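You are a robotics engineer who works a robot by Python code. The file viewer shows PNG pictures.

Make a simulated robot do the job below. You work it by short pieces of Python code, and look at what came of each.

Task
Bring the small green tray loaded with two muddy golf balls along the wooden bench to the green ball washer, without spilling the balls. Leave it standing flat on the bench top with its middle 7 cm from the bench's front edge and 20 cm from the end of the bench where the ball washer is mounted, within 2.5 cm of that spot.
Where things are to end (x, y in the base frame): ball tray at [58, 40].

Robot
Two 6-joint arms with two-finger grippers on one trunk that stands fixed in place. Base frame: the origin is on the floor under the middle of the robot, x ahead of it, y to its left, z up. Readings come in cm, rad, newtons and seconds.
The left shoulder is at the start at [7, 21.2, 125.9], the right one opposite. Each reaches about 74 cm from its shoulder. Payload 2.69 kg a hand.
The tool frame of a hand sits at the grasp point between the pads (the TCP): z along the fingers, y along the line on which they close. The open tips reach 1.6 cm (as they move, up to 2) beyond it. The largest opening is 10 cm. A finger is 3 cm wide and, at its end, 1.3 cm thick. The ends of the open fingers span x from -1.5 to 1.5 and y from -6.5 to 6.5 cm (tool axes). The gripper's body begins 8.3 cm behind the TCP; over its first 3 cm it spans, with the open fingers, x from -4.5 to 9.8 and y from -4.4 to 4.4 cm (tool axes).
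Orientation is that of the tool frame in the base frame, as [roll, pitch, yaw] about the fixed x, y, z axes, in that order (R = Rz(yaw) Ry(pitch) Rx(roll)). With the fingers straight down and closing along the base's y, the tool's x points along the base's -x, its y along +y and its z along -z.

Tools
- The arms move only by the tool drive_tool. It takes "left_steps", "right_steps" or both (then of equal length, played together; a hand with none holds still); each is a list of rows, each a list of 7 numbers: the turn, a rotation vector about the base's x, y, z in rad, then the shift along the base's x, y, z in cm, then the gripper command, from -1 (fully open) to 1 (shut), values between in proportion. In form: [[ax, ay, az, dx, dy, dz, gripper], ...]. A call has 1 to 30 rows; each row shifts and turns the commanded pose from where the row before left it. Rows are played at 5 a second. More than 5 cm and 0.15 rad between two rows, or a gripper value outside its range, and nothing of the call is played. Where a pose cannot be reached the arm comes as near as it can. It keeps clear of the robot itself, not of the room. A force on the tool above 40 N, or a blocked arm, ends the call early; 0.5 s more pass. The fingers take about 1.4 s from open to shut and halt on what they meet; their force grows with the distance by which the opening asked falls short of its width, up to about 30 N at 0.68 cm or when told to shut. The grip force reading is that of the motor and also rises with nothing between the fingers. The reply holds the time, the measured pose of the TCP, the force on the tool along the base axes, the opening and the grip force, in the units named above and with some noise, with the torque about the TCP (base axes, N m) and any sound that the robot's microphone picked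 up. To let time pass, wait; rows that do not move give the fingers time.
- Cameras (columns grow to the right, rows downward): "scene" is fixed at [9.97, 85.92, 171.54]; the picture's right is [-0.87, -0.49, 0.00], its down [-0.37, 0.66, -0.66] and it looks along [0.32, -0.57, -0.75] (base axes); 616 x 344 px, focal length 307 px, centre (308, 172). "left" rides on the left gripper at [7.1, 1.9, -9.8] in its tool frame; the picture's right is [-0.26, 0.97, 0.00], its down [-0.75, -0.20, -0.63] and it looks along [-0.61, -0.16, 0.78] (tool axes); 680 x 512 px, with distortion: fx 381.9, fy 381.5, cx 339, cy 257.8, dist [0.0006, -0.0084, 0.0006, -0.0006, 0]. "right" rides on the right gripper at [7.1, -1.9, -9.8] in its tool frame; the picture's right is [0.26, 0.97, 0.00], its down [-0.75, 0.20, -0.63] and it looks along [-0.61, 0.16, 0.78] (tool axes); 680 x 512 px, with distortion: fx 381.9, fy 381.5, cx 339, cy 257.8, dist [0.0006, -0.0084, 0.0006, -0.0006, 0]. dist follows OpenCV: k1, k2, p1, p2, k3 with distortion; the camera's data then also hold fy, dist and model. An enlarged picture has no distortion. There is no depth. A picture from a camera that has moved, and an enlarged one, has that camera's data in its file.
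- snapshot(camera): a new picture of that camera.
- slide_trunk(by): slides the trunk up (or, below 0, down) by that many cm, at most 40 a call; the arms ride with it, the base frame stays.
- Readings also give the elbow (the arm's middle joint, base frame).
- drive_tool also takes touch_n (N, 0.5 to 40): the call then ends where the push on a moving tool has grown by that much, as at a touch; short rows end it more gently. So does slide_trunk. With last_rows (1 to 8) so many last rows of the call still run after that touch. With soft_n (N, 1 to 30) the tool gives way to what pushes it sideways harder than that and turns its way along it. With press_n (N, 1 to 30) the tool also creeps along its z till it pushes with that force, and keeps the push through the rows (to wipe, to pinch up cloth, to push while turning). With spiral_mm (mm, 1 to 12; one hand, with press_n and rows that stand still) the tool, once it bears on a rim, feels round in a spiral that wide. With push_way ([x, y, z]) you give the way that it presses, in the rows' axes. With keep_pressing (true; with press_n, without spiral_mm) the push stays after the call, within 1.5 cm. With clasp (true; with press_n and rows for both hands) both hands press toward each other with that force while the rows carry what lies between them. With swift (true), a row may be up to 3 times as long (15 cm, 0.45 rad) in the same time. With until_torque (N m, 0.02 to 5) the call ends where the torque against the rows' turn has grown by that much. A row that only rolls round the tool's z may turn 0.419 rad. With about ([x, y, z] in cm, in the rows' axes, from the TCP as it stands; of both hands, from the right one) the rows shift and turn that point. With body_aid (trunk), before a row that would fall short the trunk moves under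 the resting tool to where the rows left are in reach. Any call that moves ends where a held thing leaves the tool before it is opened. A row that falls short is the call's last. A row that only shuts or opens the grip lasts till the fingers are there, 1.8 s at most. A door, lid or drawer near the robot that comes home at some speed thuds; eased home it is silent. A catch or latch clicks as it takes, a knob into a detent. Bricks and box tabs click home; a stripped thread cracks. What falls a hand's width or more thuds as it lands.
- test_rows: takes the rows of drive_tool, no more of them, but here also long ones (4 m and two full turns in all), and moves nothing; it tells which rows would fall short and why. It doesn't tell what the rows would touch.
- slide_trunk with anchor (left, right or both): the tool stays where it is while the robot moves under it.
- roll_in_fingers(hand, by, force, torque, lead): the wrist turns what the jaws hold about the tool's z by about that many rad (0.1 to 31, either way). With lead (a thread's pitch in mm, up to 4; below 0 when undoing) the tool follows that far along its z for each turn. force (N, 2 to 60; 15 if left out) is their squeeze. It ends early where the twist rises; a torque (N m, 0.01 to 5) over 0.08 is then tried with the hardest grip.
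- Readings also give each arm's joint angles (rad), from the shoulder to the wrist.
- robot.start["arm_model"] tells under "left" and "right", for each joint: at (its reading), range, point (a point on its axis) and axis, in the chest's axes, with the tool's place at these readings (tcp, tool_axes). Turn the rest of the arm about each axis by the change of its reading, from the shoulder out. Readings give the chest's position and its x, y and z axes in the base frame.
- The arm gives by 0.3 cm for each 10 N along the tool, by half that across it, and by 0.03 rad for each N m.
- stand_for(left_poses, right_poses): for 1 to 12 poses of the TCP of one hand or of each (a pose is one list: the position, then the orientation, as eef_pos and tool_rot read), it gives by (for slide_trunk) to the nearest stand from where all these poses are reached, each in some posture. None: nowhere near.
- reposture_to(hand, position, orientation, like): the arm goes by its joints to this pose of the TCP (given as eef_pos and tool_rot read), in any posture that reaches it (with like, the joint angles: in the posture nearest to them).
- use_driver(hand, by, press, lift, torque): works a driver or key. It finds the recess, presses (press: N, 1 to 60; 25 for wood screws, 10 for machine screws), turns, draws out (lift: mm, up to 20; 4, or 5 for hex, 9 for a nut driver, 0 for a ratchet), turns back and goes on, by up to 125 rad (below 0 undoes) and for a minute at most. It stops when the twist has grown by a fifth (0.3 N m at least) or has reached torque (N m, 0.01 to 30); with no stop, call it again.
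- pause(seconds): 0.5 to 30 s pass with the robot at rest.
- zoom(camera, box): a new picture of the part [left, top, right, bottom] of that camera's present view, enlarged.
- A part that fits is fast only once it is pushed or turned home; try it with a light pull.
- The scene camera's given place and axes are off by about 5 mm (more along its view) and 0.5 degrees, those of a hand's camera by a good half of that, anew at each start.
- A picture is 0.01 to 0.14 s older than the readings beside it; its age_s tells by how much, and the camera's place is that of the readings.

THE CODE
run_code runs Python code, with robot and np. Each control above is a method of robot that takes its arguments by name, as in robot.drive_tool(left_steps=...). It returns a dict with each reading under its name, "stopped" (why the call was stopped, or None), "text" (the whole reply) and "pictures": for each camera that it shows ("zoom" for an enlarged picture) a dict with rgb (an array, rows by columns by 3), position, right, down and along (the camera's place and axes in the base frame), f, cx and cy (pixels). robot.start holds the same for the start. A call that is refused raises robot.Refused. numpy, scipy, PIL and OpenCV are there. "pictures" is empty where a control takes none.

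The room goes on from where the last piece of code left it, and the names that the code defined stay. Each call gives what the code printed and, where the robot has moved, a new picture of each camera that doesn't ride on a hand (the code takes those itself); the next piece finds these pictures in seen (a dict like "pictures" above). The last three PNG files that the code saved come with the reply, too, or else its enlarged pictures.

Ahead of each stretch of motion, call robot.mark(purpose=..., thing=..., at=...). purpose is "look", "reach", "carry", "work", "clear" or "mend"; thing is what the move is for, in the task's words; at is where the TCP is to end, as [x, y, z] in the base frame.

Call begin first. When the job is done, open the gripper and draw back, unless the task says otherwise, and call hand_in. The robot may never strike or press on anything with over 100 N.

Request:
begin()

```text
The code runs in /workdir/runs/start0.
clock: 0.0
left_eef_pos: [25.56, 28.23, 114.51]
left_tool_rot: [3.141, -0.001, 3.139]
left_force: [0.4, 0.2, 0.4]
left_ft_torque: [0.01, -0.01, -0.02]
left_gripper_width: 10.0
left_grip_force: 0.0
left_joint angles: [0.002, 2.232, 0.0, 2.32, -1.051, 1.141, -2.51]
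left_elbow: [9.62, 43.81, 143.49]
right_eef_pos: [52.75, 0.59, 128.04]
right_tool_rot: [-3.141, 0.0, -3.14]
right_force: [-0.4, 0.3, -0.5]
right_ft_torque: [0.0, -0.02, 0.02]
right_gripper_width: 9.99
right_grip_force: 0.1
right_joint angles: [2.004, 0.126, 0.0, 0.096, -2.731, 2.011, -2.789]
right_elbow: [33.35, -11.2, 140.84]
trunk travel left (down, up): [-81.7, 12.3]
chest position: [0.06, -0.09, 125.9]
chest axes: [[1.0, 0.0, -0.0001], [0.0, 1.0, -0.0002], [0.0001, 0.0002, 1.0]]
at 0 s; pictures: scene
```

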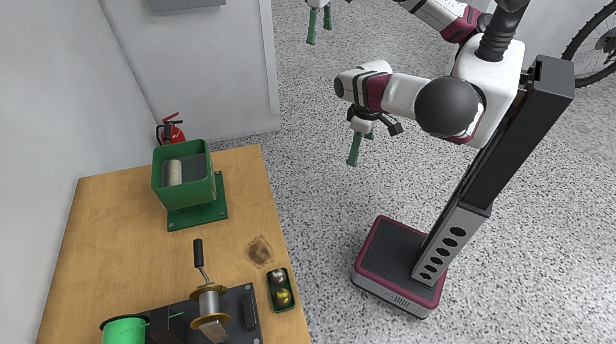

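```python
from PIL import Image
import json
print(robot.start.keys())
print({k:v for k,v in robot.start.items() if k not in('pictures','text')})
p=robot.start['pictures']['scene']
print({k:v for k,v in p.items() if k!='rgb'})
r=robot.zoom(camera='scene',box=[240,250,330,330])
Image.fromarray(r['pictures']['zoom']['rgb']).save('z1.png')
print({k:v for k,v in r['pictures']['zoom'].items() if k!='rgb'}, r['pictures']['zoom']['rgb'].shape)
Z1=r['pictures']['zoom']
r=robot.snapshot(camera='left')
Image.fromarray(r['pictures']['left']['rgb']).save('l.png')
L0=r['pictures']['left']
print({k:v for k,v in L0.items() if k!='rgb'})
Image.fromarray(p['rgb']).resize((1848,1032),Image.LANCZOS).save('s.png')
```

```text
dict_keys(['stopped', 'text', 'clock', 'left_eef_pos', 'left_tool_rot', 'left_force', 'left_ft_torque', 'left_gripper_width', 'left_grip_force', 'left_joint angles', 'left_elbow', 'right_eef_pos', 'right_tool_rot', 'right_force', 'right_ft_torque', 'right_gripper_width', 'right_grip_force', 'right_joint angles', 'right_elbow', 'trunk travel left (down, up)', 'chest position', 'chest axes', 'pictures', 'arm_model'])
{'stopped': None, 'clock': 0.0, 'left_eef_pos': [25.56, 28.23, 114.51], 'left_tool_rot': [3.141, -0.001, 3.139], 'left_force': [0.4, 0.2, 0.4], 'left_ft_torque': [0.01, -0.01, -0.02], 'left_gripper_width': 10.0, 'left_grip_force': 0.0, 'left_joint angles': [0.002, 2.232, 0.0, 2.32, -1.051, 1.141, -2.51], 'left_elbow': [9.62, 43.81, 143.49], 'right_eef_pos': [52.75, 0.59, 128.04], 'right_tool_rot': [-3.141, 0.0, -3.14], 'right_force': [-0.4, 0.3, -0.5], 'right_ft_torque': [0.0, -0.02, 0.02], 'right_gripper_width': 9.99, 'right_grip_force': 0.1, 'right_joint angles': [2.004, 0.126, 0.0, 0.096, -2.731, 2.011, -2.789], 'right_elbow': [33.35, -11.2, 140.84], 'trunk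 travel left (down, up)': [-81.7, 12.3], 'chest position': [0.06, -0.09, 125.9], 'chest axes': [[1.0, 0.0, -0.0001], [0.0, 1.0, -0.0002], [0.0001, 0.0002, 1.0]], 'arm_model': {'left': {'at': [0.00227, 2.23297, 0.0, 2.31972, -1.05086, 1.1411, -2.50996], 'range': [[-1.15192, 2.96706], [-0.40143, 2.56563], [0.0, 0.0], [0.03491, 2.51327], [-2.86234, 2.86234], [-2.00713, 2.00713], [-3.00197, 3.00197]], 'point': [[6.98, 14.78, 0.01], [6.99, 21.2, 0.01], [6.98, 28.01, 5.32], [9.71, 43.89, 17.71], [17.11, 41.43, 15.81], [25.47, 28.24, 9.13], [25.47, 28.24, 3.63]], 'axis': [[0.0, -0.9553, -0.2957], [1.0, -0.0007, 0.0024], [0.0, 0.0, 0.0], [0.0023, 0.615, -0.7886], [-0.7331, 0.5374, 0.4169], [0.5914, 0.8064, 0.0006], [0.0, -0.0007, 1.0]], 'slides': [False, False, False, False, False, False, False], 'tcp': [25.47, 28.25, -11.37], 'tool_axes': [[-1.0, 0.0012, 0.0], [0.0012, 1.0, 0.0007], [0.0, 0.0007, -1.0]]}, 'right': {'at': [2.00416, 0.12601, 0.0, 0.09564, -2.73196, 2.00992, -2.78973], 'range': [[-1.15192, 2.96706], [-0.40143, 2.56563], [0.0, 0.0], [0.03491, 2.51327], [-2.86234, 2.86234], [-2.00713, 2.00713], [-3.00197, 3.00197]], 'point': [[6.98, -14.82, 0.0], [8.7, -20.45, 2.58], [16.42, -17.97, 5.55], [33.26, -11.44, 14.86], [41.04, -9.75, 15.78], [52.68, 0.58, 22.59], [52.68, 0.58, 17.09]], 'axis': [[0.0, -0.9554, 0.2954], [0.42, -0.2681, -0.867], [0.0, 0.0, 0.0], [0.157, -0.9195, 0.3603], [0.8496, 0.3118, 0.4254], [-0.3445, 0.9388, 0.0001], [0.0002, 0.0002, -1.0]], 'slides': [False, False, False, False, False, False, False], 'tcp': [52.69, 0.58, 2.09], 'tool_axes': [[-1.0, 0.0001, -0.0002], [0.0001, 1.0, 0.0002], [0.0002, 0.0002, -1.0]]}}}
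{'position': array([  9.97,  85.92, 171.54]), 'right': array([-0.8712, -0.4909,  0.    ]), 'down': array([-0.3693,  0.6554, -0.6588]), 'along': array([ 0.3234, -0.574 , -0.7523]), 'f': 306.9, 'cx': 308.0, 'cy': 172.0, 'age_s': 0.133}
{'position': array([  9.97,  85.92, 171.54]), 'right': array([-0.8712, -0.4909,  0.    ]), 'down': array([-0.3693,  0.6554, -0.6588]), 'along': array([ 0.3234, -0.574 , -0.7523]), 'f': 1319.7, 'cx': 406.9, 'cy': -335.4, 'age_s': 0.133} (344, 616, 3)
{'position': array([ 18.44,  30.21, 124.3 ]), 'right': array([2.599e-01, 9.656e-01, 7.000e-04]), 'down': array([ 0.7499, -0.2023,  0.6299]), 'along': array([ 0.6084, -0.1633, -0.7767]), 'f': 381.9, 'cx': 339.0, 'cy': 257.8, 'fy': 381.5, 'dist': array([ 0.0006, -0.0084,  0.0006, -0.0006,  0.    ]), 'model': 'radial', 'age_s': 0.123}
at 0 s; pictures: z1.png, l.png, s.png
```

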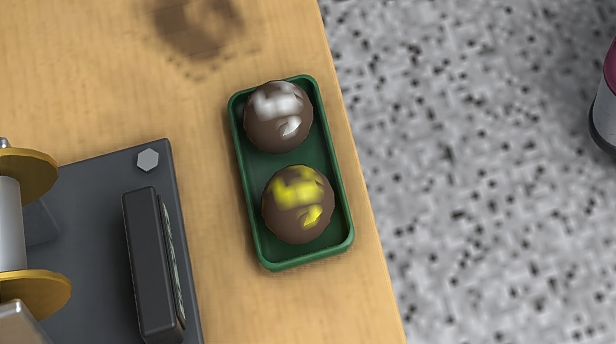

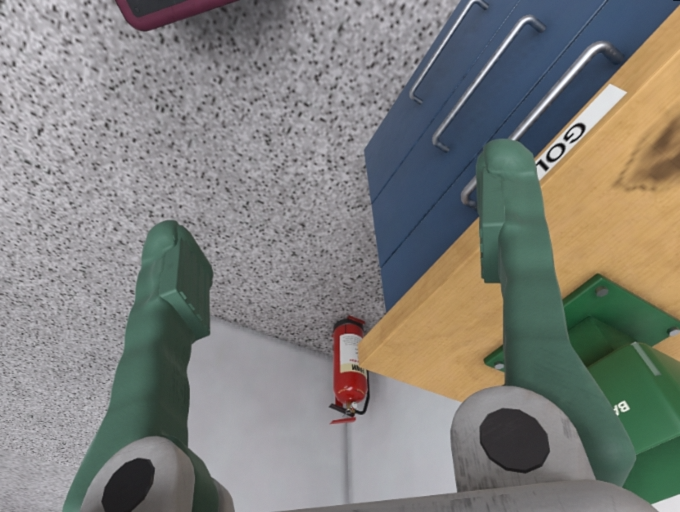

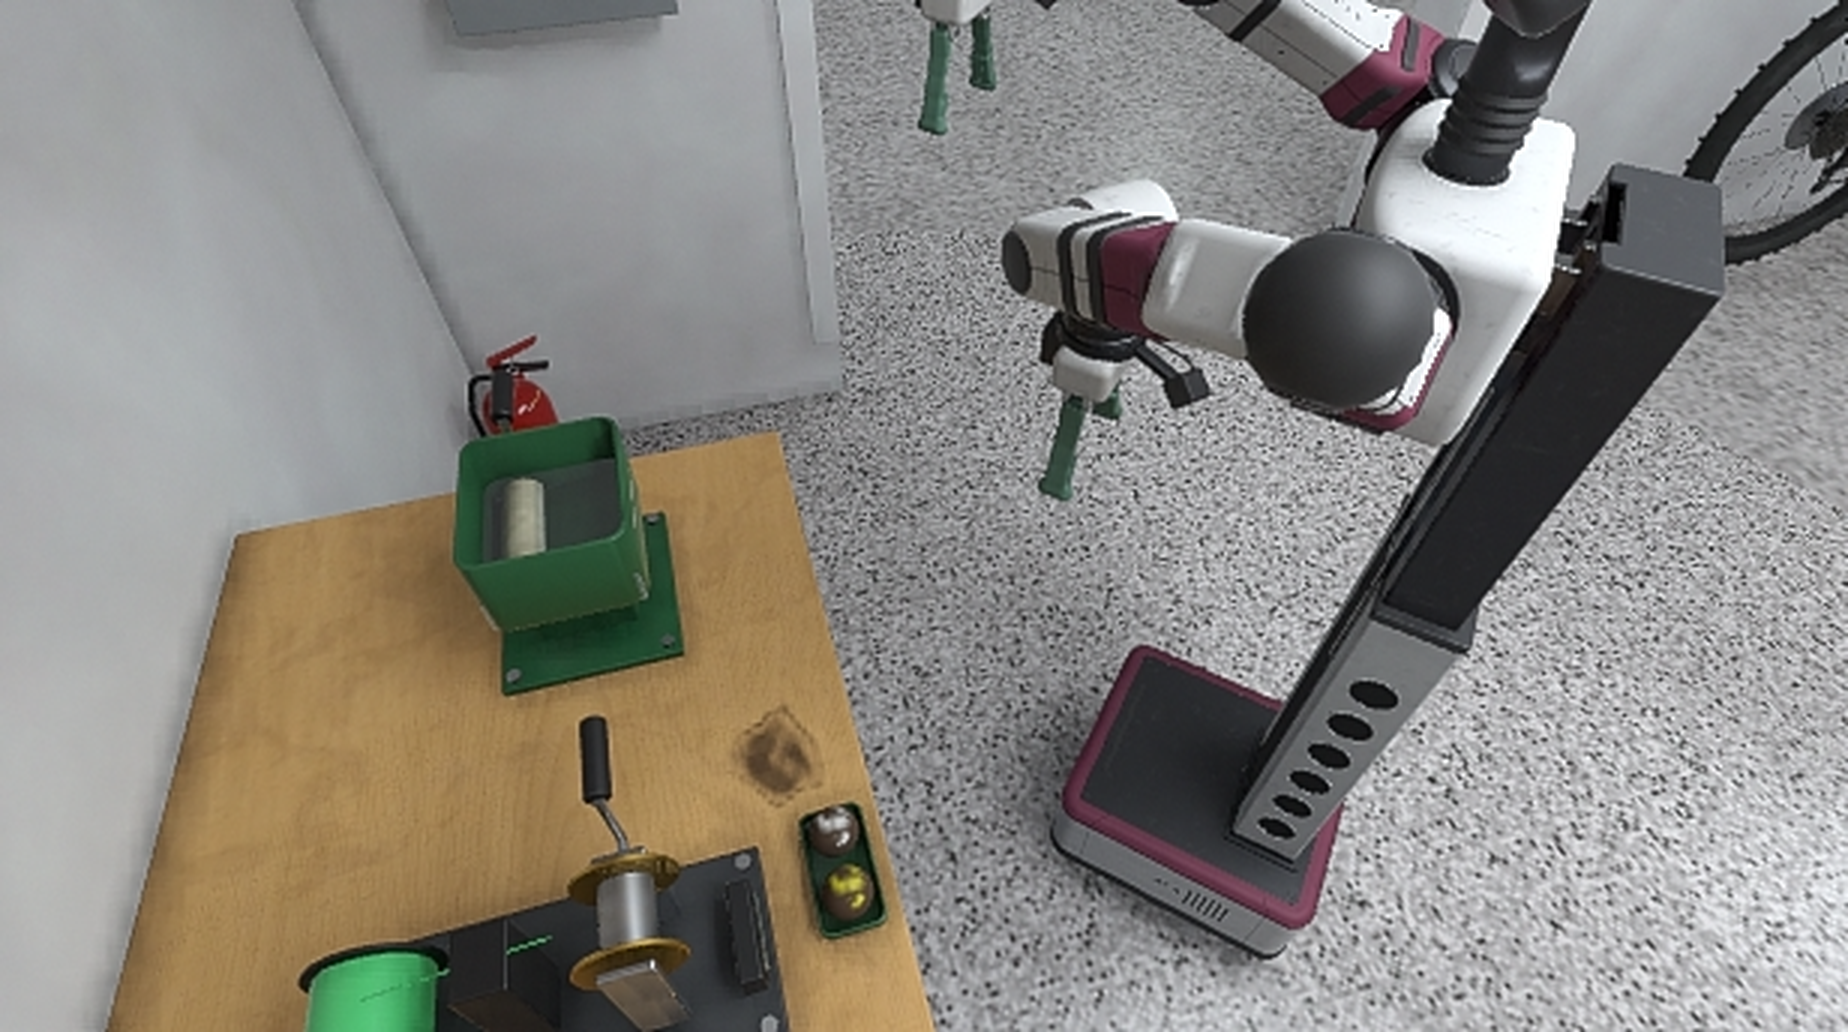

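```python
def zoom(cam,box,name):
    r=robot.zoom(camera=cam,box=box)
    p=r['pictures']['zoom']
    Image.fromarray(p['rgb']).save(name)
    print(name,{k:v for k,v in p.items() if k!='rgb'},p['rgb'].shape)
    return p
Z2=zoom('scene',[225,125,295,165],'z2.png')
Z3=zoom('left',[320,300,440,390],'z3.png')
r=robot.snapshot(camera='right');R0=r['pictures']['right']
Image.fromarray(R0['rgb']).save('r.png')
print({k:v for k,v in R0.items() if k!='rgb'})
```

```text
z2.png {'position': array([  9.97,  85.92, 171.54]), 'right': array([-0.8712, -0.4909,  0.    ]), 'down': array([-0.3693,  0.6554, -0.6588]), 'along': array([ 0.3234, -0.574 , -0.7523]), 'f': 2639.3, 'cx': 720.8, 'cy': 404.2, 'age_s': 0.133} (344, 616, 3)
z3.png {'position': array([ 18.44,  30.21, 124.3 ]), 'right': array([2.599e-01, 9.656e-01, 7.000e-04]), 'down': array([ 0.7499, -0.2023,  0.6299]), 'along': array([ 0.6084, -0.1633, -0.7767]), 'f': 2162.4, 'cx': 107.5, 'cy': -237.7, 'age_s': 0.123} (513, 680, 3)
{'position': array([ 45.55,  -1.21, 137.74]), 'right': array([-2.584e-01,  9.660e-01, -1.000e-04]), 'down': array([0.75  , 0.2007, 0.6301]), 'along': array([ 0.6087,  0.1627, -0.7765]), 'f': 381.9, 'cx': 339.0, 'cy': 257.8, 'fy': 381.5, 'dist': array([ 0.0006, -0.0084,  0.0006, -0.0006,  0.    ]), 'model': 'radial', 'age_s': 0.127}
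at 0 s; pictures: z2.png, z3.png, r.png
```

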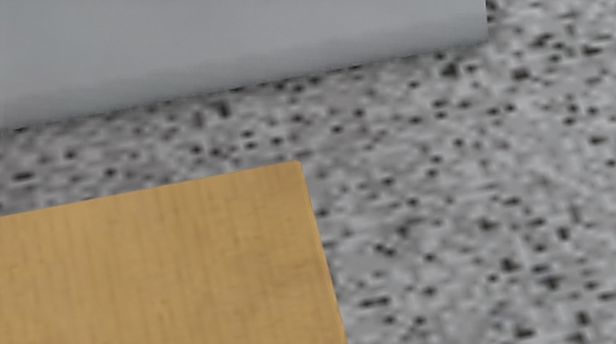

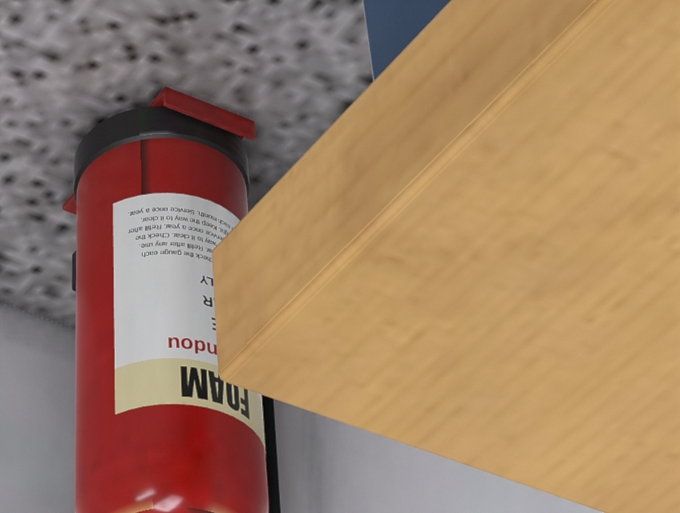

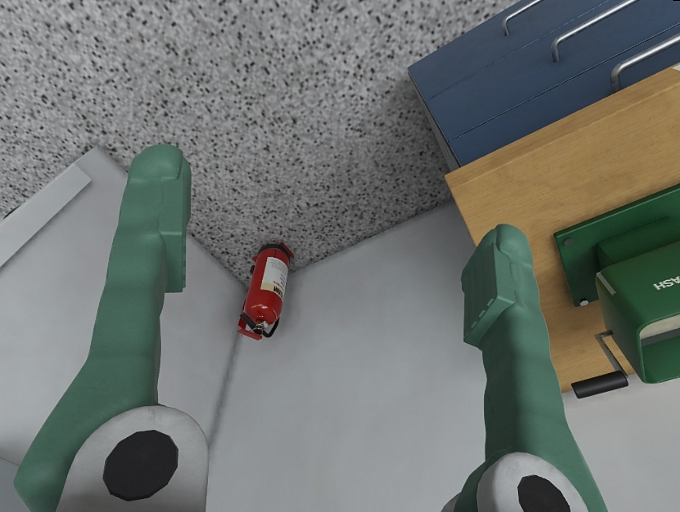

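```python
def ray(p,u,v):
    d=p['along']+p['right']*(u-p['cx'])/p['f']+p['down']*(v-p['cy'])/p.get('fy',p['f'])
    return np.array(p['position']),d/np.linalg.norm(d)
def tri(rs):
    A=np.zeros((3,3));b=np.zeros(3)
    for o,d in rs:
        M=np.eye(3)-np.outer(d,d);A+=M;b+=M@o
    x=np.linalg.solve(A,b)
    return x,[round(float(np.linalg.norm(np.cross(x-o,d))),2) for o,d in rs]
def onz(p,u,v,z):
    o,d=ray(p,u,v);return o+d*(z-o[2])/d[2]
def proj(p,X):
    q=np.array(X)-p['position'];z=q@p['along']
    return np.array([p['cx']+p['f']*(q@p['right'])/z,p['cy']+p.get('fy',p['f'])*(q@p['down'])/z])
np.set_printoptions(precision=2,suppress=True)
S0=robot.start['pictures']['scene']
print(tri([ray(Z2,301,161),ray(Z3,222,378)]))
print(tri([ray(Z2,301,161),ray(Z3,222,378),ray(R0,450,190)]))
Z4=zoom('right',[420,130,680,325],'z4.png')
Z5=zoom('left',[470,250,680,410],'z5.png')
Z6=zoom('scene',[130,130,310,240],'z6.png')
```

```text
(array([69.02, 19.73, 88.61]), [0.45, 0.45])
(array([67.5 , 20.57, 89.88]), [0.84, 0.59, 0.42])
z4.png {'position': array([ 45.55,  -1.21, 137.74]), 'right': array([-0.26,  0.97, -0.  ]), 'down': array([0.75, 0.2 , 0.63]), 'along': array([ 0.61,  0.16, -0.78]), 'f': 987.5, 'cx': -209.6, 'cy': 336.3, 'age_s': 0.127} (513, 680, 3)
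z5.png {'position': array([ 18.44,  30.21, 124.3 ]), 'right': array([0.26, 0.97, 0.  ]), 'down': array([ 0.75, -0.2 ,  0.63]), 'along': array([ 0.61, -0.16, -0.78]), 'f': 1214.5, 'cx': -415.5, 'cy': 25.4, 'age_s': 0.123} (513, 680, 3)
z6.png {'position': array([  9.97,  85.92, 171.54]), 'right': array([-0.87, -0.49,  0.  ]), 'down': array([-0.37,  0.66, -0.66]), 'along': array([ 0.32, -0.57, -0.75]), 'f': 959.8, 'cx': 583.2, 'cy': 131.3, 'age_s': 0.133} (344, 616, 3)
at 0 s; pictures: z4.png, z5.png, z6.png
```

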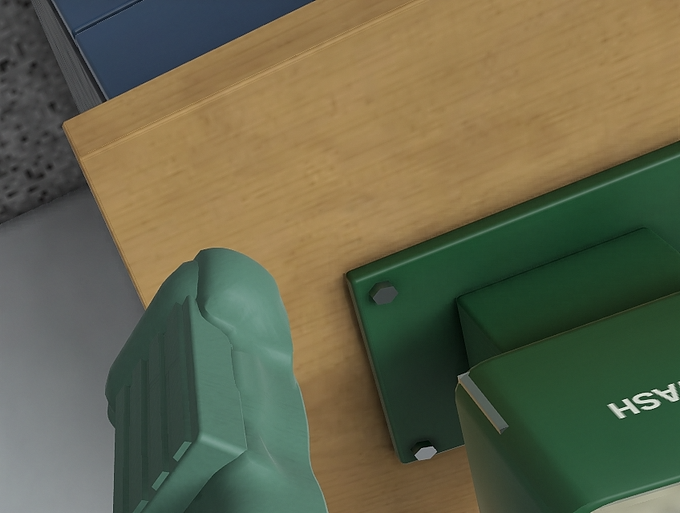

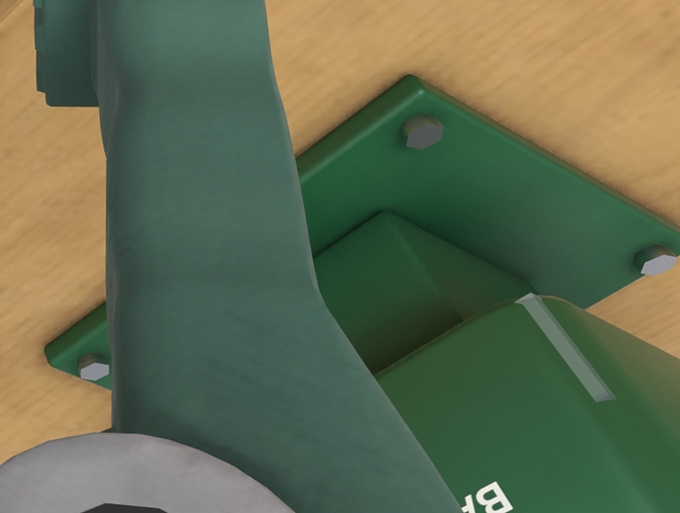

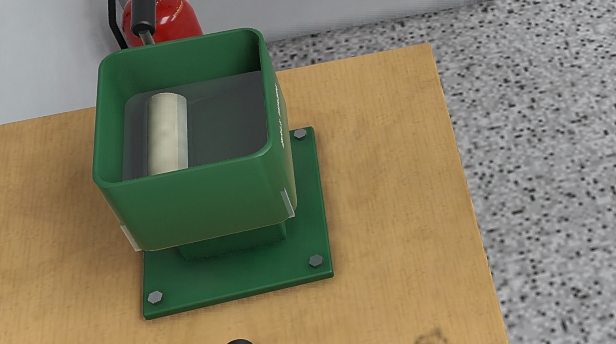

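```python
print('corner',tri([ray(Z2,301,161),ray(Z3,222,378),ray(Z4,80,158)]), tri([ray(Z3,222,378),ray(Z4,80,158)]),tri([ray(Z2,301,161),ray(Z4,80,158)]))
print('A',tri([ray(Z6,300,133),ray(Z5,94,371),ray(Z4,385,294)]),tri([ray(Z5,94,371),ray(Z4,385,294)]),tri([ray(Z6,300,133),ray(Z5,94,371)]))
print('B',tri([ray(Z6,316,261),ray(Z5,424,133)]))
print('C',tri([ray(Z6,155,298),ray(Z5,658,265)]))
for z in (89,90,91,92):
    c=onz(Z2,301,161,z); e=onz(Z1,405,340,z); b=onz(S0,79,178.5,z)
    u=(e-c)/np.linalg.norm(e-c); v=(b-c)/np.linalg.norm(b-c)
    print(z,c,e,b,np.degrees(np.arctan2(u[1],u[0])),np.degrees(np.arctan2(v[1],v[0])),np.linalg.norm(b-c),'target',c+20*u+7*v)
    print('   tray',[onz(Z1,*q,z+2) for q in [(226,96),(313,72),(357,243),(263,272)]])
    print('   balls',onz(Z1,279,116,z+2.4),onz(Z1,298,204,z+2.4))
```

```text
corner (array([67.36, 20.62, 89.97]), [0.91, 0.59, 0.49]) (array([66.7 , 20.57, 90.  ]), [0.21, 0.21]) (array([67.36, 20.81, 90.45]), [0.64, 0.64])
A (array([70.24, 40.76, 91.69]), [0.94, 0.63, 0.59]) (array([69.38, 40.43, 91.88]), [0.27, 0.27]) (array([71.64, 40.44, 90.69]), [0.51, 0.51])
B (array([58.88, 52.8 , 90.85]), [0.54, 0.54])
C (array([69.82, 63.71, 90.81]), [0.44, 0.44])
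89 [69.17 19.53 89.  ] [20.25 67.9  89.  ] [113.99  65.04  89.  ] 135.32171280791553 45.44020020777374 63.8801855572288 target [59.86 38.58 89.  ]
   tray [array([36.78, 61.58, 91.  ]), array([32.84, 57.54, 91.  ]), array([25.02, 65.17, 91.  ]), array([28.93, 69.22, 91.  ])]
   balls [33.05 61.14 91.4 ] [29.14 65.08 91.4 ]
90 [68.45 20.33 90.  ] [20.12 68.12 90.  ] [112.73  65.29  90.  ] 135.32171280791553 45.440200207773735 63.10625551655482 target [59.14 39.38 90.  ]
   tray [array([36.45, 61.88, 92.  ]), array([32.56, 57.89, 92.  ]), array([24.83, 65.43, 92.  ]), array([28.69, 69.43, 92.  ])]
   balls [32.76 61.45 92.4 ] [28.9  65.34 92.4 ]
91 [67.73 21.13 91.  ] [20.   68.34 91.  ] [111.47  65.55  91.  ] 135.32171280791553 45.440200207773735 62.332325475880864 target [58.42 40.18 91.  ]
   tray [array([36.11, 62.18, 93.  ]), array([32.27, 58.25, 93.  ]), array([24.64, 65.69, 93.  ]), array([28.45, 69.64, 93.  ])]
   balls [32.47 61.76 93.4 ] [28.66 65.6  93.4 ]
92 [67.01 21.94 92.  ] [19.87 68.55 92.  ] [110.21  65.8   92.  ] 135.3217128079155 45.44020020777374 61.558395435206904 target [57.71 40.99 92.  ]
   tray [array([35.78, 62.48, 94.  ]), array([31.99, 58.6 , 94.  ]), array([24.46, 65.94, 94.  ]), array([28.22, 69.85, 94.  ])]
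   balls [32.18 62.07 94.4 ] [28.42 65.86 94.4 ]
at 0 s; pictures: none, as the robot has not moved
```

```python
Z7=zoom('scene',[255,262,310,318],'z7.png')
Z8=zoom('scene',[150,230,320,344],'z8.png')
from scipy.spatial.transform import Rotation as Rot
Rg=Rot.from_euler('z',-np.pi/4)*Rot.from_euler('xyz',[np.pi,0,np.pi])
eg=Rg.as_euler('xyz');print(eg,Rg.as_matrix())
poses=[[29.5,63.7,91.9,*eg],[29.5,63.7,104,*eg],[58,40,91.9,*eg],[58,40,96,*eg],[56,38,103,*eg]]
print(robot.stand_for(left_poses=[list(map(float,p)) for p in poses])['text'])
rows=[[0,0,-np.pi/4,4,35.4,-10,-1],[0,0,0,0,0,-12.6,-1],[0,0,0,0,0,4,1],[0,0,0,28.5,-23.7,0,1],[0,0,0,0,0,-4,1],[0,0,0,0,0,10,1]]
print(robot.test_rows(left_steps=rows)['text'])
```

```text
z7.png {'position': array([  9.97,  85.92, 171.54]), 'right': array([-0.87, -0.49,  0.  ]), 'down': array([-0.37,  0.66, -0.66]), 'along': array([ 0.32, -0.57, -0.75]), 'f': 1885.2, 'cx': 464.6, 'cy': -552.9, 'age_s': 0.133} (344, 616, 3)
z8.png {'position': array([  9.97,  85.92, 171.54]), 'right': array([-0.87, -0.49,  0.  ]), 'down': array([-0.37,  0.66, -0.66]), 'along': array([ 0.32, -0.57, -0.75]), 'f': 926.1, 'cx': 528.3, 'cy': -175.0, 'age_s': 0.133} (344, 616, 3)
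[3.14 0.   2.36] [[-0.71  0.71  0.  ]
 [ 0.71  0.71  0.  ]
 [ 0.    0.   -1.  ]]
by: None
left hand would fall short: row 1, 2, 3, 4, 5, 6 (row 1: the arm can't take that pose from this posture; short by 34.2 cm and 0.716 rad; another posture of the arm reaches the last pose; with body_aid the robot looks for a place from which the rows are in reach)
at 0 s; pictures: scene, z7.png, z8.png
```

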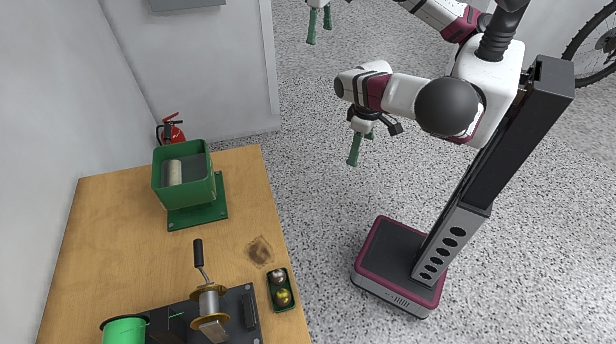

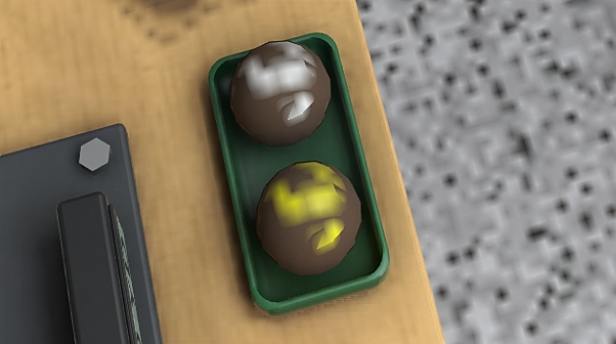

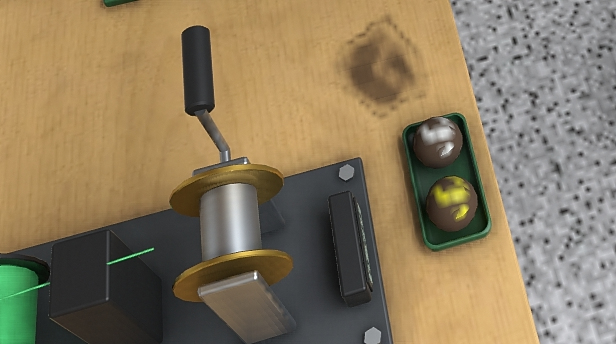

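```python
from scipy.optimize import least_squares
AM=robot.start['arm_model']['left']
q0=np.array(AM['at']);rng=np.array(AM['range']);P=np.array(AM['point']);AX=np.array(AM['axis'])
tcp0=np.array(AM['tcp']);T0=np.array(AM['tool_axes']).T
idx=[0,1,3,4,5,6]
chest=np.array([0.06,-0.09,125.9])
def fk(q,dz=0,full=False):
    R=np.eye(3);t=np.zeros(3);pts=[]
    for i in range(7):
        pts.append(R@P[i]+t+chest+[0,0,dz])
        if i==2: continue
        a=AX[i]/np.linalg.norm(AX[i])
        Ri=Rot.from_rotvec(a*(q[i]-q0[i])).as_matrix()
        ti=P[i]-Ri@P[i]
        t=R@ti+t;R=R@Ri
    pos=R@tcp0+t+chest+[0,0,dz]
    if full: return pos,R@T0,np.array(pts)
    return pos,R@T0
def ik(pos,Rm,qi,dz=0):
    def f(x):
        q=np.zeros(7);q[idx]=x
        p,R=fk(q,dz)
        return np.r_[p-pos,20*Rot.from_matrix(R@Rm.T).as_rotvec()]
    s=least_squares(f,np.clip(np.array(qi)[idx],rng[idx,0]+1e-4,rng[idx,1]-1e-4),bounds=(rng[idx,0],rng[idx,1]),max_nfev=60)
    q=np.zeros(7);q[idx]=s.x
    return q,np.linalg.norm(s.fun)
rs=np.random.default_rng(0)
def allik(pos,Rm,dz=0,n=20):
    out=[]
    for k in range(n):
        qi=q0 if k==0 else rs.uniform(rng[:,0],rng[:,1])
        q,e=ik(np.array(pos),Rm,qi,dz)
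        if e<0.05 and not any(np.abs(q-o).max()<0.05 for o in out): out.append(q)
    return out
def Ryaw(a): return (Rot.from_euler('z',np.radians(a))*Rot.from_euler('xyz',[np.pi,0,np.pi])).as_matrix()
import time;t=time.time()
for dz in (0,-12):
  for name,pos in (('tray',[29.5,63.7,91.9]),('goal',[58,40,91.9])):
    for a in (-45,135):
        for q in allik(pos,Ryaw(a),dz,12):
            print(dz,name,a,q,'elbow',fk(q,dz,True)[2][3])
print(time.time()-t)
print(fk(q0,0,True))
```

```text
0 tray -45 [ 0.13  1.25  0.    0.63 -1.86  1.39  1.5 ] elbow [ 12.12  48.29 117.37]
0 tray -45 [ 0.03  1.21  0.    1.19  1.22 -1.47 -1.13] elbow [ 10.39  47.98 115.78]
0 tray 135 [ 0.13  1.25  0.    0.63 -1.86  1.39 -1.64] elbow [ 12.12  48.29 117.37]
0 tray 135 [ 0.03  1.21  0.    1.19  1.22 -1.47  2.01] elbow [ 10.39  47.98 115.79]
-12 tray -45 [-0.11  1.6   0.    1.37  1.62 -1.47 -1.02] elbow [  8.72  49.94 114.52]
-12 tray -45 [ 0.04  1.52  0.    0.81 -1.63  1.57  1.61] elbow [ 10.26  49.82 112.68]
-12 tray 135 [ 0.04  1.52  0.    0.81 -1.63  1.57 -1.54] elbow [ 10.26  49.82 112.68]
-12 tray 135 [-0.11  1.6   0.    1.37  1.62 -1.47  2.12] elbow [  8.72  49.94 114.52]
-12 goal -45 [ 1.2   0.54  0.    0.52  0.39 -1.79 -0.94] elbow [ 35.81  29.65 109.85]
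-12 goal -45 [ 1.4   0.54  0.    0.07  0.33 -1.55 -1.04] elbow [ 36.94  27.7  115.49]
-12 goal 135 [ 1.2   0.54  0.    0.52  0.39 -1.79  2.2 ] elbow [ 35.81  29.65 109.84]
2.4379358291625977
(array([ 25.53,  28.16, 114.53]), array([[-1.,  0.,  0.],
       [ 0.,  1.,  0.],
       [ 0.,  0., -1.]]), array([[  7.04,  14.69, 125.91],
       [  7.05,  21.11, 125.91],
       [  7.04,  27.92, 131.22],
       [  9.77,  43.8 , 143.61],
       [ 17.17,  41.34, 141.71],
       [ 25.53,  28.15, 135.03],
       [ 25.53,  28.15, 129.53]]))
at 0 s; pictures: none, as the robot has not moved
```

```python
def Rtool(yaw,tilt):
    # tilt>0: fingers lean toward tool +x
    return Ryaw(yaw)@Rot.from_euler('y',np.radians(tilt)).as_matrix()
qa=np.array([0.13,1.25,0,0.63,-1.86,1.39,-1.64])
for dz in (-8,-12,-16):
  for tilt in (10,15,20,25,30):
    for yawg in (135,155):
        q,e=ik(np.array([29.5,63.7,91.9]),Rtool(135,tilt),qa,dz)
        q1=q.copy();e1=e;em=0
        for s in np.linspace(0,1,9)[1:]:
            q,e=ik(np.array([29.5,63.7,91.9])*(1-s)+s*np.array([58,40,91.9]),Rtool(135+(yawg-135)*s,tilt),q,dz);em=max(em,e)
        print(dz,tilt,yawg,q1,round(e1,2),q,round(em,2))
print(Rtool(135,20))
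```

```text
-8 10 135 [ 0.03  1.42  0.    0.65 -1.51  1.49 -1.7 ] 0.0 [ 1.05  0.77  0.    0.38 -2.48  1.55 -1.23] 0.0
-8 10 155 [ 0.03  1.42  0.    0.65 -1.51  1.49 -1.7 ] 0.0 [ 0.96  0.77  0.    0.57 -2.48  1.58 -0.8 ] 0.0
-8 15 135 [ 0.04  1.41  0.    0.57 -1.43  1.51 -1.79] 0.0 [ 0.98  0.79  0.    0.46 -2.36  1.54 -1.23] 0.0
-8 15 155 [ 0.04  1.41  0.    0.57 -1.43  1.51 -1.79] 0.0 [ 0.88  0.79  0.    0.69 -2.37  1.54 -0.77] 0.0
-8 20 135 [ 0.07  1.39  0.    0.47 -1.38  1.54 -1.88] 0.0 [ 0.92  0.81  0.    0.5  -2.24  1.51 -1.24] 0.0
-8 20 155 [ 0.07  1.39  0.    0.47 -1.38  1.54 -1.88] 0.0 [ 0.8   0.82  0.    0.77 -2.26  1.49 -0.75] 0.0
-8 25 135 [ 0.14  1.36  0.    0.32 -1.36  1.59 -1.99] 0.0 [ 0.87  0.83  0.    0.53 -2.12  1.47 -1.26] 0.0
-8 25 155 [ 0.14  1.36  0.    0.32 -1.36  1.59 -1.99] 0.0 [ 0.73  0.84  0.    0.84 -2.17  1.42 -0.75] 0.0
-8 30 135 [ 0.33  1.33  0.    0.03 -1.47  1.67 -2.18] 0.02 [ 0.82  0.84  0.    0.55 -2.01  1.43 -1.29] 0.0
-8 30 155 [ 0.33  1.33  0.    0.03 -1.47  1.67 -2.18] 0.02 [ 0.67  0.86  0.    0.89 -2.07  1.34 -0.76] 0.0
-12 10 135 [ 0.    1.51  0.    0.69 -1.44  1.54 -1.67] 0.0 [ 1.08  0.8   0.    0.46 -2.48  1.66 -1.19] 0.0
-12 10 155 [ 0.    1.51  0.    0.69 -1.44  1.54 -1.67] 0.0 [ 1.01  0.8   0.    0.63 -2.47  1.68 -0.77] 0.0
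-12 15 135 [ 0.01  1.5   0.    0.61 -1.36  1.56 -1.75] 0.0 [ 1.02  0.83  0.    0.53 -2.35  1.64 -1.18] 0.0
-12 15 155 [ 0.01  1.5   0.    0.61 -1.36  1.56 -1.75] 0.0 [ 0.93  0.83  0.    0.73 -2.36  1.64 -0.74] 0.0
-12 20 135 [ 0.03  1.47  0.    0.52 -1.31  1.59 -1.83] 0.0 [ 0.96  0.85  0.    0.57 -2.24  1.6  -1.18] 0.0
-12 20 155 [ 0.03  1.47  0.    0.52 -1.31  1.59 -1.83] 0.0 [ 0.85  0.86  0.    0.82 -2.26  1.58 -0.71] 0.0
-12 25 135 [ 0.09  1.44  0.    0.41 -1.29  1.64 -1.92] 0.0 [ 0.9   0.87  0.    0.6  -2.12  1.56 -1.19] 0.0
-12 25 155 [ 0.09  1.44  0.    0.41 -1.29  1.64 -1.92] 0.0 [ 0.78  0.88  0.    0.89 -2.16  1.51 -0.7 ] 0.0
-12 30 135 [ 0.19  1.41  0.    0.24 -1.32  1.7  -2.03] 0.0 [ 0.85  0.89  0.    0.63 -2.01  1.52 -1.21] 0.0
-12 30 155 [ 0.19  1.41  0.    0.24 -1.32  1.7  -2.03] 0.0 [ 0.71  0.9   0.    0.94 -2.06  1.43 -0.7 ] 0.0
-16 10 135 [ 0.    1.59  0.    0.69 -1.39  1.61 -1.66] 0.0 [ 1.15  0.83  0.    0.48 -2.49  1.75 -1.17] 0.0
-16 10 155 [ 0.    1.59  0.    0.69 -1.39  1.61 -1.66] 0.0 [ 1.08  0.83  0.    0.64 -2.48  1.76 -0.76] 0.0
-16 15 135 [ 0.01  1.58  0.    0.62 -1.31  1.62 -1.73] 0.0 [ 1.08  0.86  0.    0.55 -2.37  1.72 -1.16] 0.0
-16 15 155 [ 0.01  1.58  0.    0.62 -1.31  1.62 -1.73] 0.0 [ 1.    0.86  0.    0.75 -2.36  1.73 -0.72] 0.0
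-16 20 135 [ 0.03  1.55  0.    0.53 -1.27  1.65 -1.8 ] 0.0 [ 1.02  0.89  0.    0.6  -2.24  1.69 -1.15] 0.0
-16 20 155 [ 0.03  1.55  0.    0.53 -1.27  1.65 -1.8 ] 0.0 [ 0.92  0.89  0.    0.84 -2.25  1.67 -0.69] 0.0
-16 25 135 [ 0.08  1.52  0.    0.43 -1.25  1.7  -1.88] 0.0 [ 0.96  0.91  0.    0.63 -2.13  1.65 -1.15] 0.0
-16 25 155 [ 0.08  1.52  0.    0.43 -1.25  1.7  -1.88] 0.0 [ 0.85  0.92  0.    0.91 -2.15  1.59 -0.67] 0.0
-16 30 135 [ 0.18  1.49  0.    0.29 -1.28  1.76 -1.97] 0.0 [ 0.91  0.93  0.    0.66 -2.01  1.6  -1.16] 0.0
-16 30 155 [ 0.18  1.49  0.    0.29 -1.28  1.76 -1.97] 0.0 [ 0.78  0.95  0.    0.97 -2.05  1.51 -0.66] 0.0
[[ 0.66 -0.71  0.24]
 [-0.66 -0.71 -0.24]
 [ 0.34  0.   -0.94]]
at 0 s; pictures: none, as the robot has not moved
```

```python
dz=-9
RG=Rtool(135,15)
g=np.array([29.6,63.6,91.9]);hov=g-10*RG[:,2]
st=np.array([25.56,28.23,114.51+dz])
q=q0.copy()
for s in np.linspace(0,1,13):
    q,e=ik(st+(hov-st)*s,Rtool(135*s,15*s),q,dz);print(round(s,2),q,round(e,2),fk(q,dz,True)[2][3])
for pos in [g,g+[0,0,3],(g+[58,40,91.9])/2+[0,0,3],np.array([58,40,95]),np.array([58,40,91.9]),np.array([58,40,91.9])-12*RG[:,2]]:
    q,e=ik(pos,RG,q,dz);print(pos,q,round(e,2),fk(q,dz,True)[2][3],fk(q,dz,True)[2][5])
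# washer top corners
print('washer top',[tri([ray(Z6,261,30),ray(R0,640,327)])])
for z in (90,92,96,100): print(z,'plate corner',onz(Z7,124,124,z),'sign',onz(Z8,352,192,z),onz(Z8,368,290,z))
```

```text
0.0 [ 0.    2.23  0.    2.32 -1.05  1.15 -2.51] 0.0 [  9.76  43.91 134.47]
0.08 [ 0.23  1.8   0.    2.24 -1.24  1.62 -2.23] 0.19 [ 10.64  48.95 124.01]
0.17 [ 0.15  1.82  0.    2.12 -1.25  1.64 -2.18] 1.44 [ 10.25  48.86 124.45]
0.25 [ 0.07  1.84  0.    1.98 -1.25  1.65 -2.14] 2.49 [  9.97  48.79 124.74]
0.33 [-0.01  1.85  0.    1.82 -1.24  1.65 -2.13] 3.28 [  9.76  48.76 124.9 ]
0.42 [-0.1   1.86  0.    1.64 -1.2   1.65 -2.13] 3.74 [  9.57  48.75 124.92]
0.5 [-0.18  1.87  0.    1.45 -1.16  1.64 -2.14] 3.82 [  9.38  48.78 124.83]
0.58 [-0.26  1.87  0.    1.28 -1.09  1.63 -2.14] 3.51 [  9.17  48.83 124.65]
0.67 [-0.34  1.86  0.    1.12 -1.01  1.6  -2.13] 2.87 [  8.91  48.9  124.43]
0.75 [-0.43  1.86  0.    0.99 -0.92  1.56 -2.09] 1.97 [  8.6   48.98 124.17]
0.83 [-0.51  1.85  0.    0.88 -0.82  1.51 -2.03] 0.9 [  8.23  49.06 123.9 ]
0.92 [-0.31  1.74  0.    0.75 -1.    1.58 -1.89] 0.0 [  7.93  49.64 121.25]
1.0 [ 0.1   1.61  0.    0.46 -1.39  1.72 -1.84] 0.0 [ 10.7   49.77 118.32]
[29.6 63.6 91.9] [ 0.03  1.43  0.    0.59 -1.41  1.52 -1.77] 0.0 [ 10.17  49.58 112.94] [ 25.84  67.35 111.7 ]
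[29.6 63.6 94.9] [ 0.01  1.5   0.    0.62 -1.36  1.56 -1.74] 0.0 [  9.86  49.8  114.76] [ 25.84  67.35 114.7 ]
[43.8 51.8 94.9] [ 0.47  1.23  0.    0.9  -1.83  1.67 -1.25] 0.0 [ 18.19  47.26 110.55] [ 40.04  55.55 114.7 ]
[58 40 95] [ 1.02  0.83  0.    0.53 -2.36  1.64 -1.18] 0.0 [ 31.24  37.89 111.87] [ 54.24  43.75 114.8 ]
[58.  40.  91.9] [ 0.99  0.8   0.    0.48 -2.36  1.56 -1.21] 0.0 [ 31.17  37.53 110.71] [ 54.24  43.75 111.7 ]
[ 55.8   42.2  103.49] [ 1.1   0.96  0.    0.63 -2.32  1.85 -1.15] 0.0 [ 30.27  39.93 115.5 ] [ 52.05  45.95 123.29]
washer top [(array([ 70.05,  41.8 , 108.35]), [0.38, 0.38])]
90 plate corner [38.68 65.31 90.  ] sign [37.56 68.15 90.  ] [31.71 73.88 90.  ]
92 plate corner [37.98 65.81 92.  ] sign [36.88 68.59 92.  ] [31.18 74.17 92.  ]
96 plate corner [36.57 66.82 96.  ] sign [35.53 69.46 96.  ] [30.11 74.76 96.  ]
100 plate corner [ 35.16  67.83 100.  ] sign [ 34.18  70.33 100.  ] [ 29.04  75.36 100.  ]
at 0 s; pictures: none, as the robot has not moved
```

```python
def jac(q):
    p,R=fk(q);J=[]
    for i in idx:
        qq=q.copy();qq[i]+=1e-4;p2,R2=fk(qq)
        J.append(np.r_[(p2-p)/20,Rot.from_matrix(R2@R.T).as_rotvec()]/1e-4)
    J=np.array(J).T
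    return round(np.linalg.det(J),3),round(np.linalg.svd(J)[1][-1],3)
qh,e=ik(hov,RG,qa,dz)
qg,e=ik(g,RG,qa,dz)
qe,e=ik(np.array([58,40,91.9]),RG,np.array([1,.8,0,.5,-2.36,1.56,-1.2]),dz)
print(jac(q0),jac(qh),jac(qg),jac(qe))
for s in np.linspace(0,1,13):
    q=q0+(qh-q0)*s;p,R=fk(q,dz)
    print(round(s,2),p,R[:,2],round(np.degrees(np.arctan2(-R[1,0],-R[0,0])),1),jac(q))
```

```text
(np.float64(0.462), np.float64(0.165)) (np.float64(-0.636), np.float64(0.091)) (np.float64(-1.2), np.float64(0.157)) (np.float64(-1.835), np.float64(0.174))
0.0 [ 25.53  28.16 105.53] [ 0.  0. -1.] -0.1 (np.float64(0.462), np.float64(0.165))
0.08 [ 29.48  30.76 106.74] [ 0.07  0.   -1.  ] 9.6 (np.float64(0.509), np.float64(0.158))
0.17 [ 32.75  33.85 107.98] [ 0.13  0.   -0.99] 19.9 (np.float64(0.524), np.float64(0.143))
0.25 [ 35.3   37.37 109.11] [ 0.18  0.01 -0.98] 30.7 (np.float64(0.495), np.float64(0.121))
0.33 [ 37.07  41.18 109.99] [ 0.21  0.02 -0.98] 42.0 (np.float64(0.418), np.float64(0.093))
0.42 [ 38.08  45.15 110.52] [ 0.24  0.02 -0.97] 53.5 (np.float64(0.292), np.float64(0.06))
0.5 [ 38.33  49.14 110.62] [ 0.25  0.02 -0.97] 65.0 (np.float64(0.126), np.float64(0.024))
0.58 [ 37.88  53.   110.23] [ 0.25  0.02 -0.97] 76.5 (np.float64(-0.066), np.float64(0.012))
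0.67 [ 36.78  56.57 109.34] [ 0.24 -0.   -0.97] 87.8 (np.float64(-0.264), np.float64(0.045))
0.75 [ 35.12  59.7  107.96] [ 0.22 -0.03 -0.97] 99.2 (np.float64(-0.444), np.float64(0.073))
0.83 [ 32.99  62.29 106.15] [ 0.21 -0.07 -0.98] 110.8 (np.float64(-0.58), np.float64(0.091))
0.92 [ 30.5   64.22 103.99] [ 0.19 -0.12 -0.97] 122.7 (np.float64(-0.649), np.float64(0.097))
1.0 [ 27.77  65.43 101.56] [ 0.18 -0.18 -0.97] 135.0 (np.float64(-0.636), np.float64(0.091))
at 0 s; pictures: none, as the robot has not moved
```

```python
eG=[float(x) for x in Rot.from_matrix(RG).as_euler('xyz')]
h1=[float(x) for x in hov+[0,0,9]]
robot.mark(purpose='reach',thing='small green tray with two golf balls',at=[float(x) for x in g])
r=robot.reposture_to(hand='left',position=h1,orientation=eG,like=[float(x) for x in qh])
print(r['text'])
def snap(cam,name):
    p=robot.snapshot(camera=cam)['pictures'][cam];Image.fromarray(p['rgb']).save(name);return p
L1=snap('left','l1.png')
c=proj(L1,[29.6,63.6,92]);print(c)
L1z=zoom('left',[int(c[0]-120),int(max(0,c[1]-100)),int(c[0]+140),int(max(0,c[1]-100)+195)],'l1z.png')
```

```text
clock: 3.3
left_eef_pos: [27.84, 65.51, 110.52]
left_tool_rot: [3.139, -0.26, -0.785]
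left_force: [-0.1, 0.2, 0.3]
left_ft_torque: [0.02, 0.0, -0.03]
left_gripper_width: 10.0
left_grip_force: 0.0
left_joint angles: [0.091, 1.611, 0.0, 0.471, -1.379, 1.721, -1.834]
left_elbow: [10.51, 49.98, 127.38]
right_eef_pos: [52.77, 0.61, 128.01]
right_tool_rot: [-3.141, 0.0, -3.14]
right_force: [0.3, -0.5, -0.1]
right_ft_torque: [-0.02, 0.0, 0.04]
right_gripper_width: 9.99
right_grip_force: 0.0
right_joint angles: [2.0, 0.126, 0.0, 0.105, -2.731, 2.014, -2.787]
right_elbow: [33.48, -11.47, 140.54]
trunk travel left (down, up): [-81.7, 12.3]
chest position: [0.07, -0.07, 125.86]
chest axes: [[1.0, 0.0, -0.0002], [0.0, 1.0, -0.0003], [0.0002, 0.0003, 1.0]]
[349.95 113.11]
l1z.png {'position': array([ 29.63,  61.23, 121.87]), 'right': array([-0.86, -0.51, -0.07]), 'down': array([-0.48,  0.77,  0.42]), 'along': array([-0.16,  0.39, -0.91]), 'f': 995.9, 'cx': 287.1, 'cy': 642.5, 'age_s': 0.124} (513, 680, 3)
at 3 s; pictures: scene, l1.png, l1z.png
```

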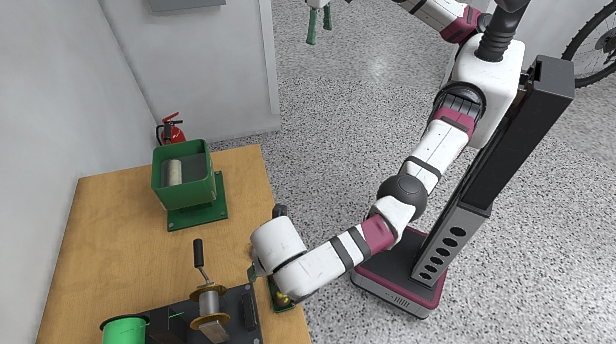

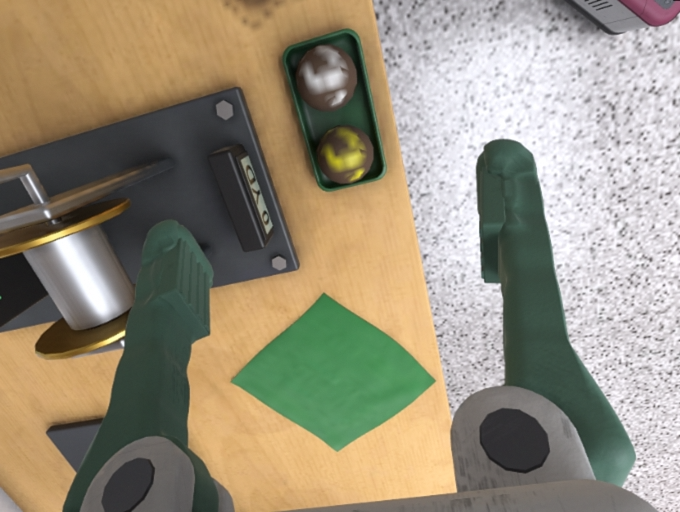

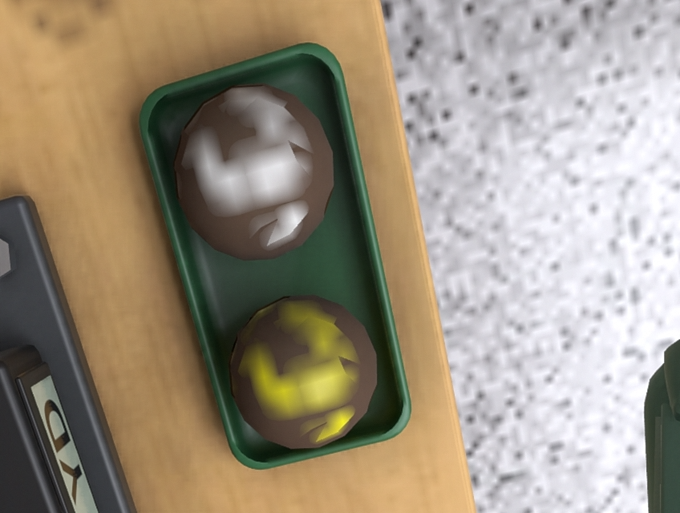

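```python
U=np.array([-1,1,0])/2**.5;V=np.array([1,1,0])/2**.5
def uv(X): return np.array([X@U,X@V,X[2]])
for z in (91.5,92,92.5,93):
    print(z)
    for n,pts in dict(back=[(141,125),(228,445)],front=[(342,65),(411,405)],e1=[(160,87),(305,43)],e2=[(255,469),(390,437)]).items():
        print('  ',n,[uv(onz(L1z,*p,z)) for p in pts])
def ball(p,pts,rad=2.135):
    D=np.array([ray(p,*q)[1] for q in pts]);a=np.linalg.lstsq(D,np.ones(len(D)),rcond=None)[0]
    ca=1/np.linalg.norm(a);return p['position']+a*ca*rad/np.sqrt(1-ca*ca)
print(uv(ball(L1z,[(175,168),(334,165),(245,86),(262,260),(310,105),(200,235)])),uv(ball(L1z,[(231,375),(377,362),(295,296),(310,450),(350,315),(255,427)])))
print('edge',uv(onz(L1z,382,5,90)),uv(onz(L1z,472,508,90)),uv(onz(L1,450,410,90)))
print('edge from first views',uv(onz(Z3,222,378,90)),uv(onz(Z3,605,2,90)),uv(onz(Z4,80,158,90)),uv(onz(Z4,418,2,90)))
print('plate',uv(onz(L1z,33,205,90.5)),uv(onz(L1z,133,510,90.5)))
print('bolt',tri([ray(L1,224,110),ray(Z7,94,154)]))
print('counter top',tri([ray(L1,238,146),ray(Z7,103,193)]),tri([ray(L1,209,155),ray(Z7,58,203)]))
print('tray corner',tri([ray(L1z,147,98),ray(Z7,213,64)]),tri([ray(L1z,405,428),ray(Z7,385,276)]))
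L1y=zoom('left',[190,100,350,280],'l1y.png')
```

```text
91.5
   back [array([19.41, 69.71, 91.5 ]), array([28.48, 69.81, 91.5 ])]
   front [array([19.43, 64.07, 91.5 ]), array([28.61, 64.09, 91.5 ])]
   e1 [array([18.67, 68.93, 91.5 ]), array([18.69, 64.89, 91.5 ])]
   e2 [array([29.4 , 69.19, 91.5 ]), array([29.41, 64.9 , 91.5 ])]
92
   back [array([19.46, 69.62, 92.  ]), array([28.38, 69.71, 92.  ])]
   front [array([19.47, 64.07, 92.  ]), array([28.51, 64.09, 92.  ])]
   e1 [array([18.73, 68.85, 92.  ]), array([18.75, 64.88, 92.  ])]
   e2 [array([29.29, 69.11, 92.  ]), array([29.29, 64.89, 92.  ])]
92.5
   back [array([19.5 , 69.53, 92.5 ]), array([28.28, 69.62, 92.5 ])]
   front [array([19.52, 64.07, 92.5 ]), array([28.4, 64.1, 92.5])]
   e1 [array([18.79, 68.77, 92.5 ]), array([18.81, 64.87, 92.5 ])]
   e2 [array([29.17, 69.03, 92.5 ]), array([29.18, 64.88, 92.5 ])]
93
   back [array([19.55, 69.44, 93.  ]), array([28.18, 69.53, 93.  ])]
   front [array([19.57, 64.08, 93.  ]), array([28.3, 64.1, 93. ])]
   e1 [array([18.85, 68.69, 93.  ]), array([18.87, 64.86, 93.  ])]
   e2 [array([29.06, 68.94, 93.  ]), array([29.06, 64.87, 93.  ])]
[21.42 66.89 92.51] [26.86 66.92 92.22]
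edge [18.18 62.69 90.  ] [32.68 62.82 90.  ] [56.59 62.65 90.  ]
edge from first views [-32.5   61.44  90.  ] [-16.21  61.44  90.  ] [-32.6   61.96  90.  ] [-15.4   62.02  90.  ]
plate [20.49 73.64 90.5 ] [30.03 73.66 90.5 ]
bolt (array([37.51, 67.86, 93.73]), [0.19, 0.19])
counter top (array([35.52, 69.24, 95.23]), [0.39, 0.39]) (array([36.76, 70.6 , 95.82]), [0.25, 0.25])
tray corner (array([35.37, 62.31, 93.98]), [0.15, 0.15]) (array([24.99, 65.95, 92.8 ]), [0.1, 0.1])
l1y.png {'position': array([ 29.63,  61.23, 121.87]), 'right': array([-0.86, -0.51, -0.07]), 'down': array([-0.48,  0.77,  0.42]), 'along': array([-0.16,  0.39, -0.91]), 'f': 1086.5, 'cx': 536.1, 'cy': 449.9, 'age_s': 0.124} (513, 680, 3)
at 3 s; pictures: l1y.png
```

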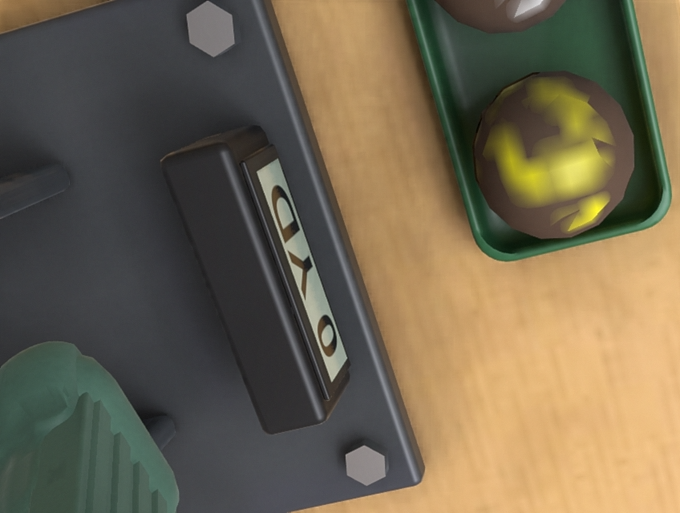

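```python
L1c=zoom('left',[215,280,455,460],'l1c.png')
robot.mark(purpose='reach',thing='small green tray with two golf balls',at=[30.3,64.2,91.8])
r=robot.slide_trunk(by=-9)
print(r['text'])
L2=snap('left','l2.png')
c=proj(L2,[30.3,64.2,92]);print(c)
L2z=zoom('left',[int(c[0]-170),int(max(0,c[1]-135)),int(c[0]+170),int(max(0,c[1]-135)+255)],'l2z.png')
```

```text
l1c.png {'position': array([ 29.63,  61.23, 121.87]), 'right': array([-0.86, -0.51, -0.07]), 'down': array([-0.48,  0.77,  0.42]), 'along': array([-0.16,  0.39, -0.91]), 'f': 1081.6, 'cx': 350.9, 'cy': -61.7, 'age_s': 0.124} (513, 680, 3)
clock: 4.9
left_eef_pos: [27.8, 65.53, 101.61]
left_tool_rot: [3.141, -0.259, -0.787]
left_force: [-0.1, -0.2, 0.3]
left_ft_torque: [0.0, -0.01, 0.02]
left_gripper_width: 10.0
left_grip_force: 0.0
left_joint angles: [0.087, 1.611, 0.0, 0.471, -1.375, 1.719, -1.836]
left_elbow: [10.59, 49.78, 118.25]
right_eef_pos: [52.73, 0.63, 119.06]
right_tool_rot: [-3.141, 0.001, -3.14]
right_force: [0.0, 0.8, 0.1]
right_ft_torque: [-0.01, -0.03, 0.01]
right_gripper_width: 9.99
right_grip_force: 0.0
right_joint angles: [2.002, 0.126, 0.0, 0.101, -2.731, 2.012, -2.787]
right_elbow: [33.23, -11.57, 131.81]
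trunk travel left (down, up): [-72.7, 21.3]
chest position: [-0.01, 0.06, 116.95]
chest axes: [[1.0, 0.0, 0.0003], [0.0, 1.0, -0.0001], [-0.0003, 0.0001, 1.0]]
[321.19 127.71]
l2z.png {'position': array([ 29.43,  61.19, 112.82]), 'right': array([-0.86, -0.51, -0.06]), 'down': array([-0.48,  0.77,  0.42]), 'along': array([-0.16,  0.39, -0.91]), 'f': 760.8, 'cx': 375.6, 'cy': 517.5, 'age_s': 0.128} (513, 680, 3)
at 5 s; pictures: scene, l1c.png, l2.png, l2z.png
```

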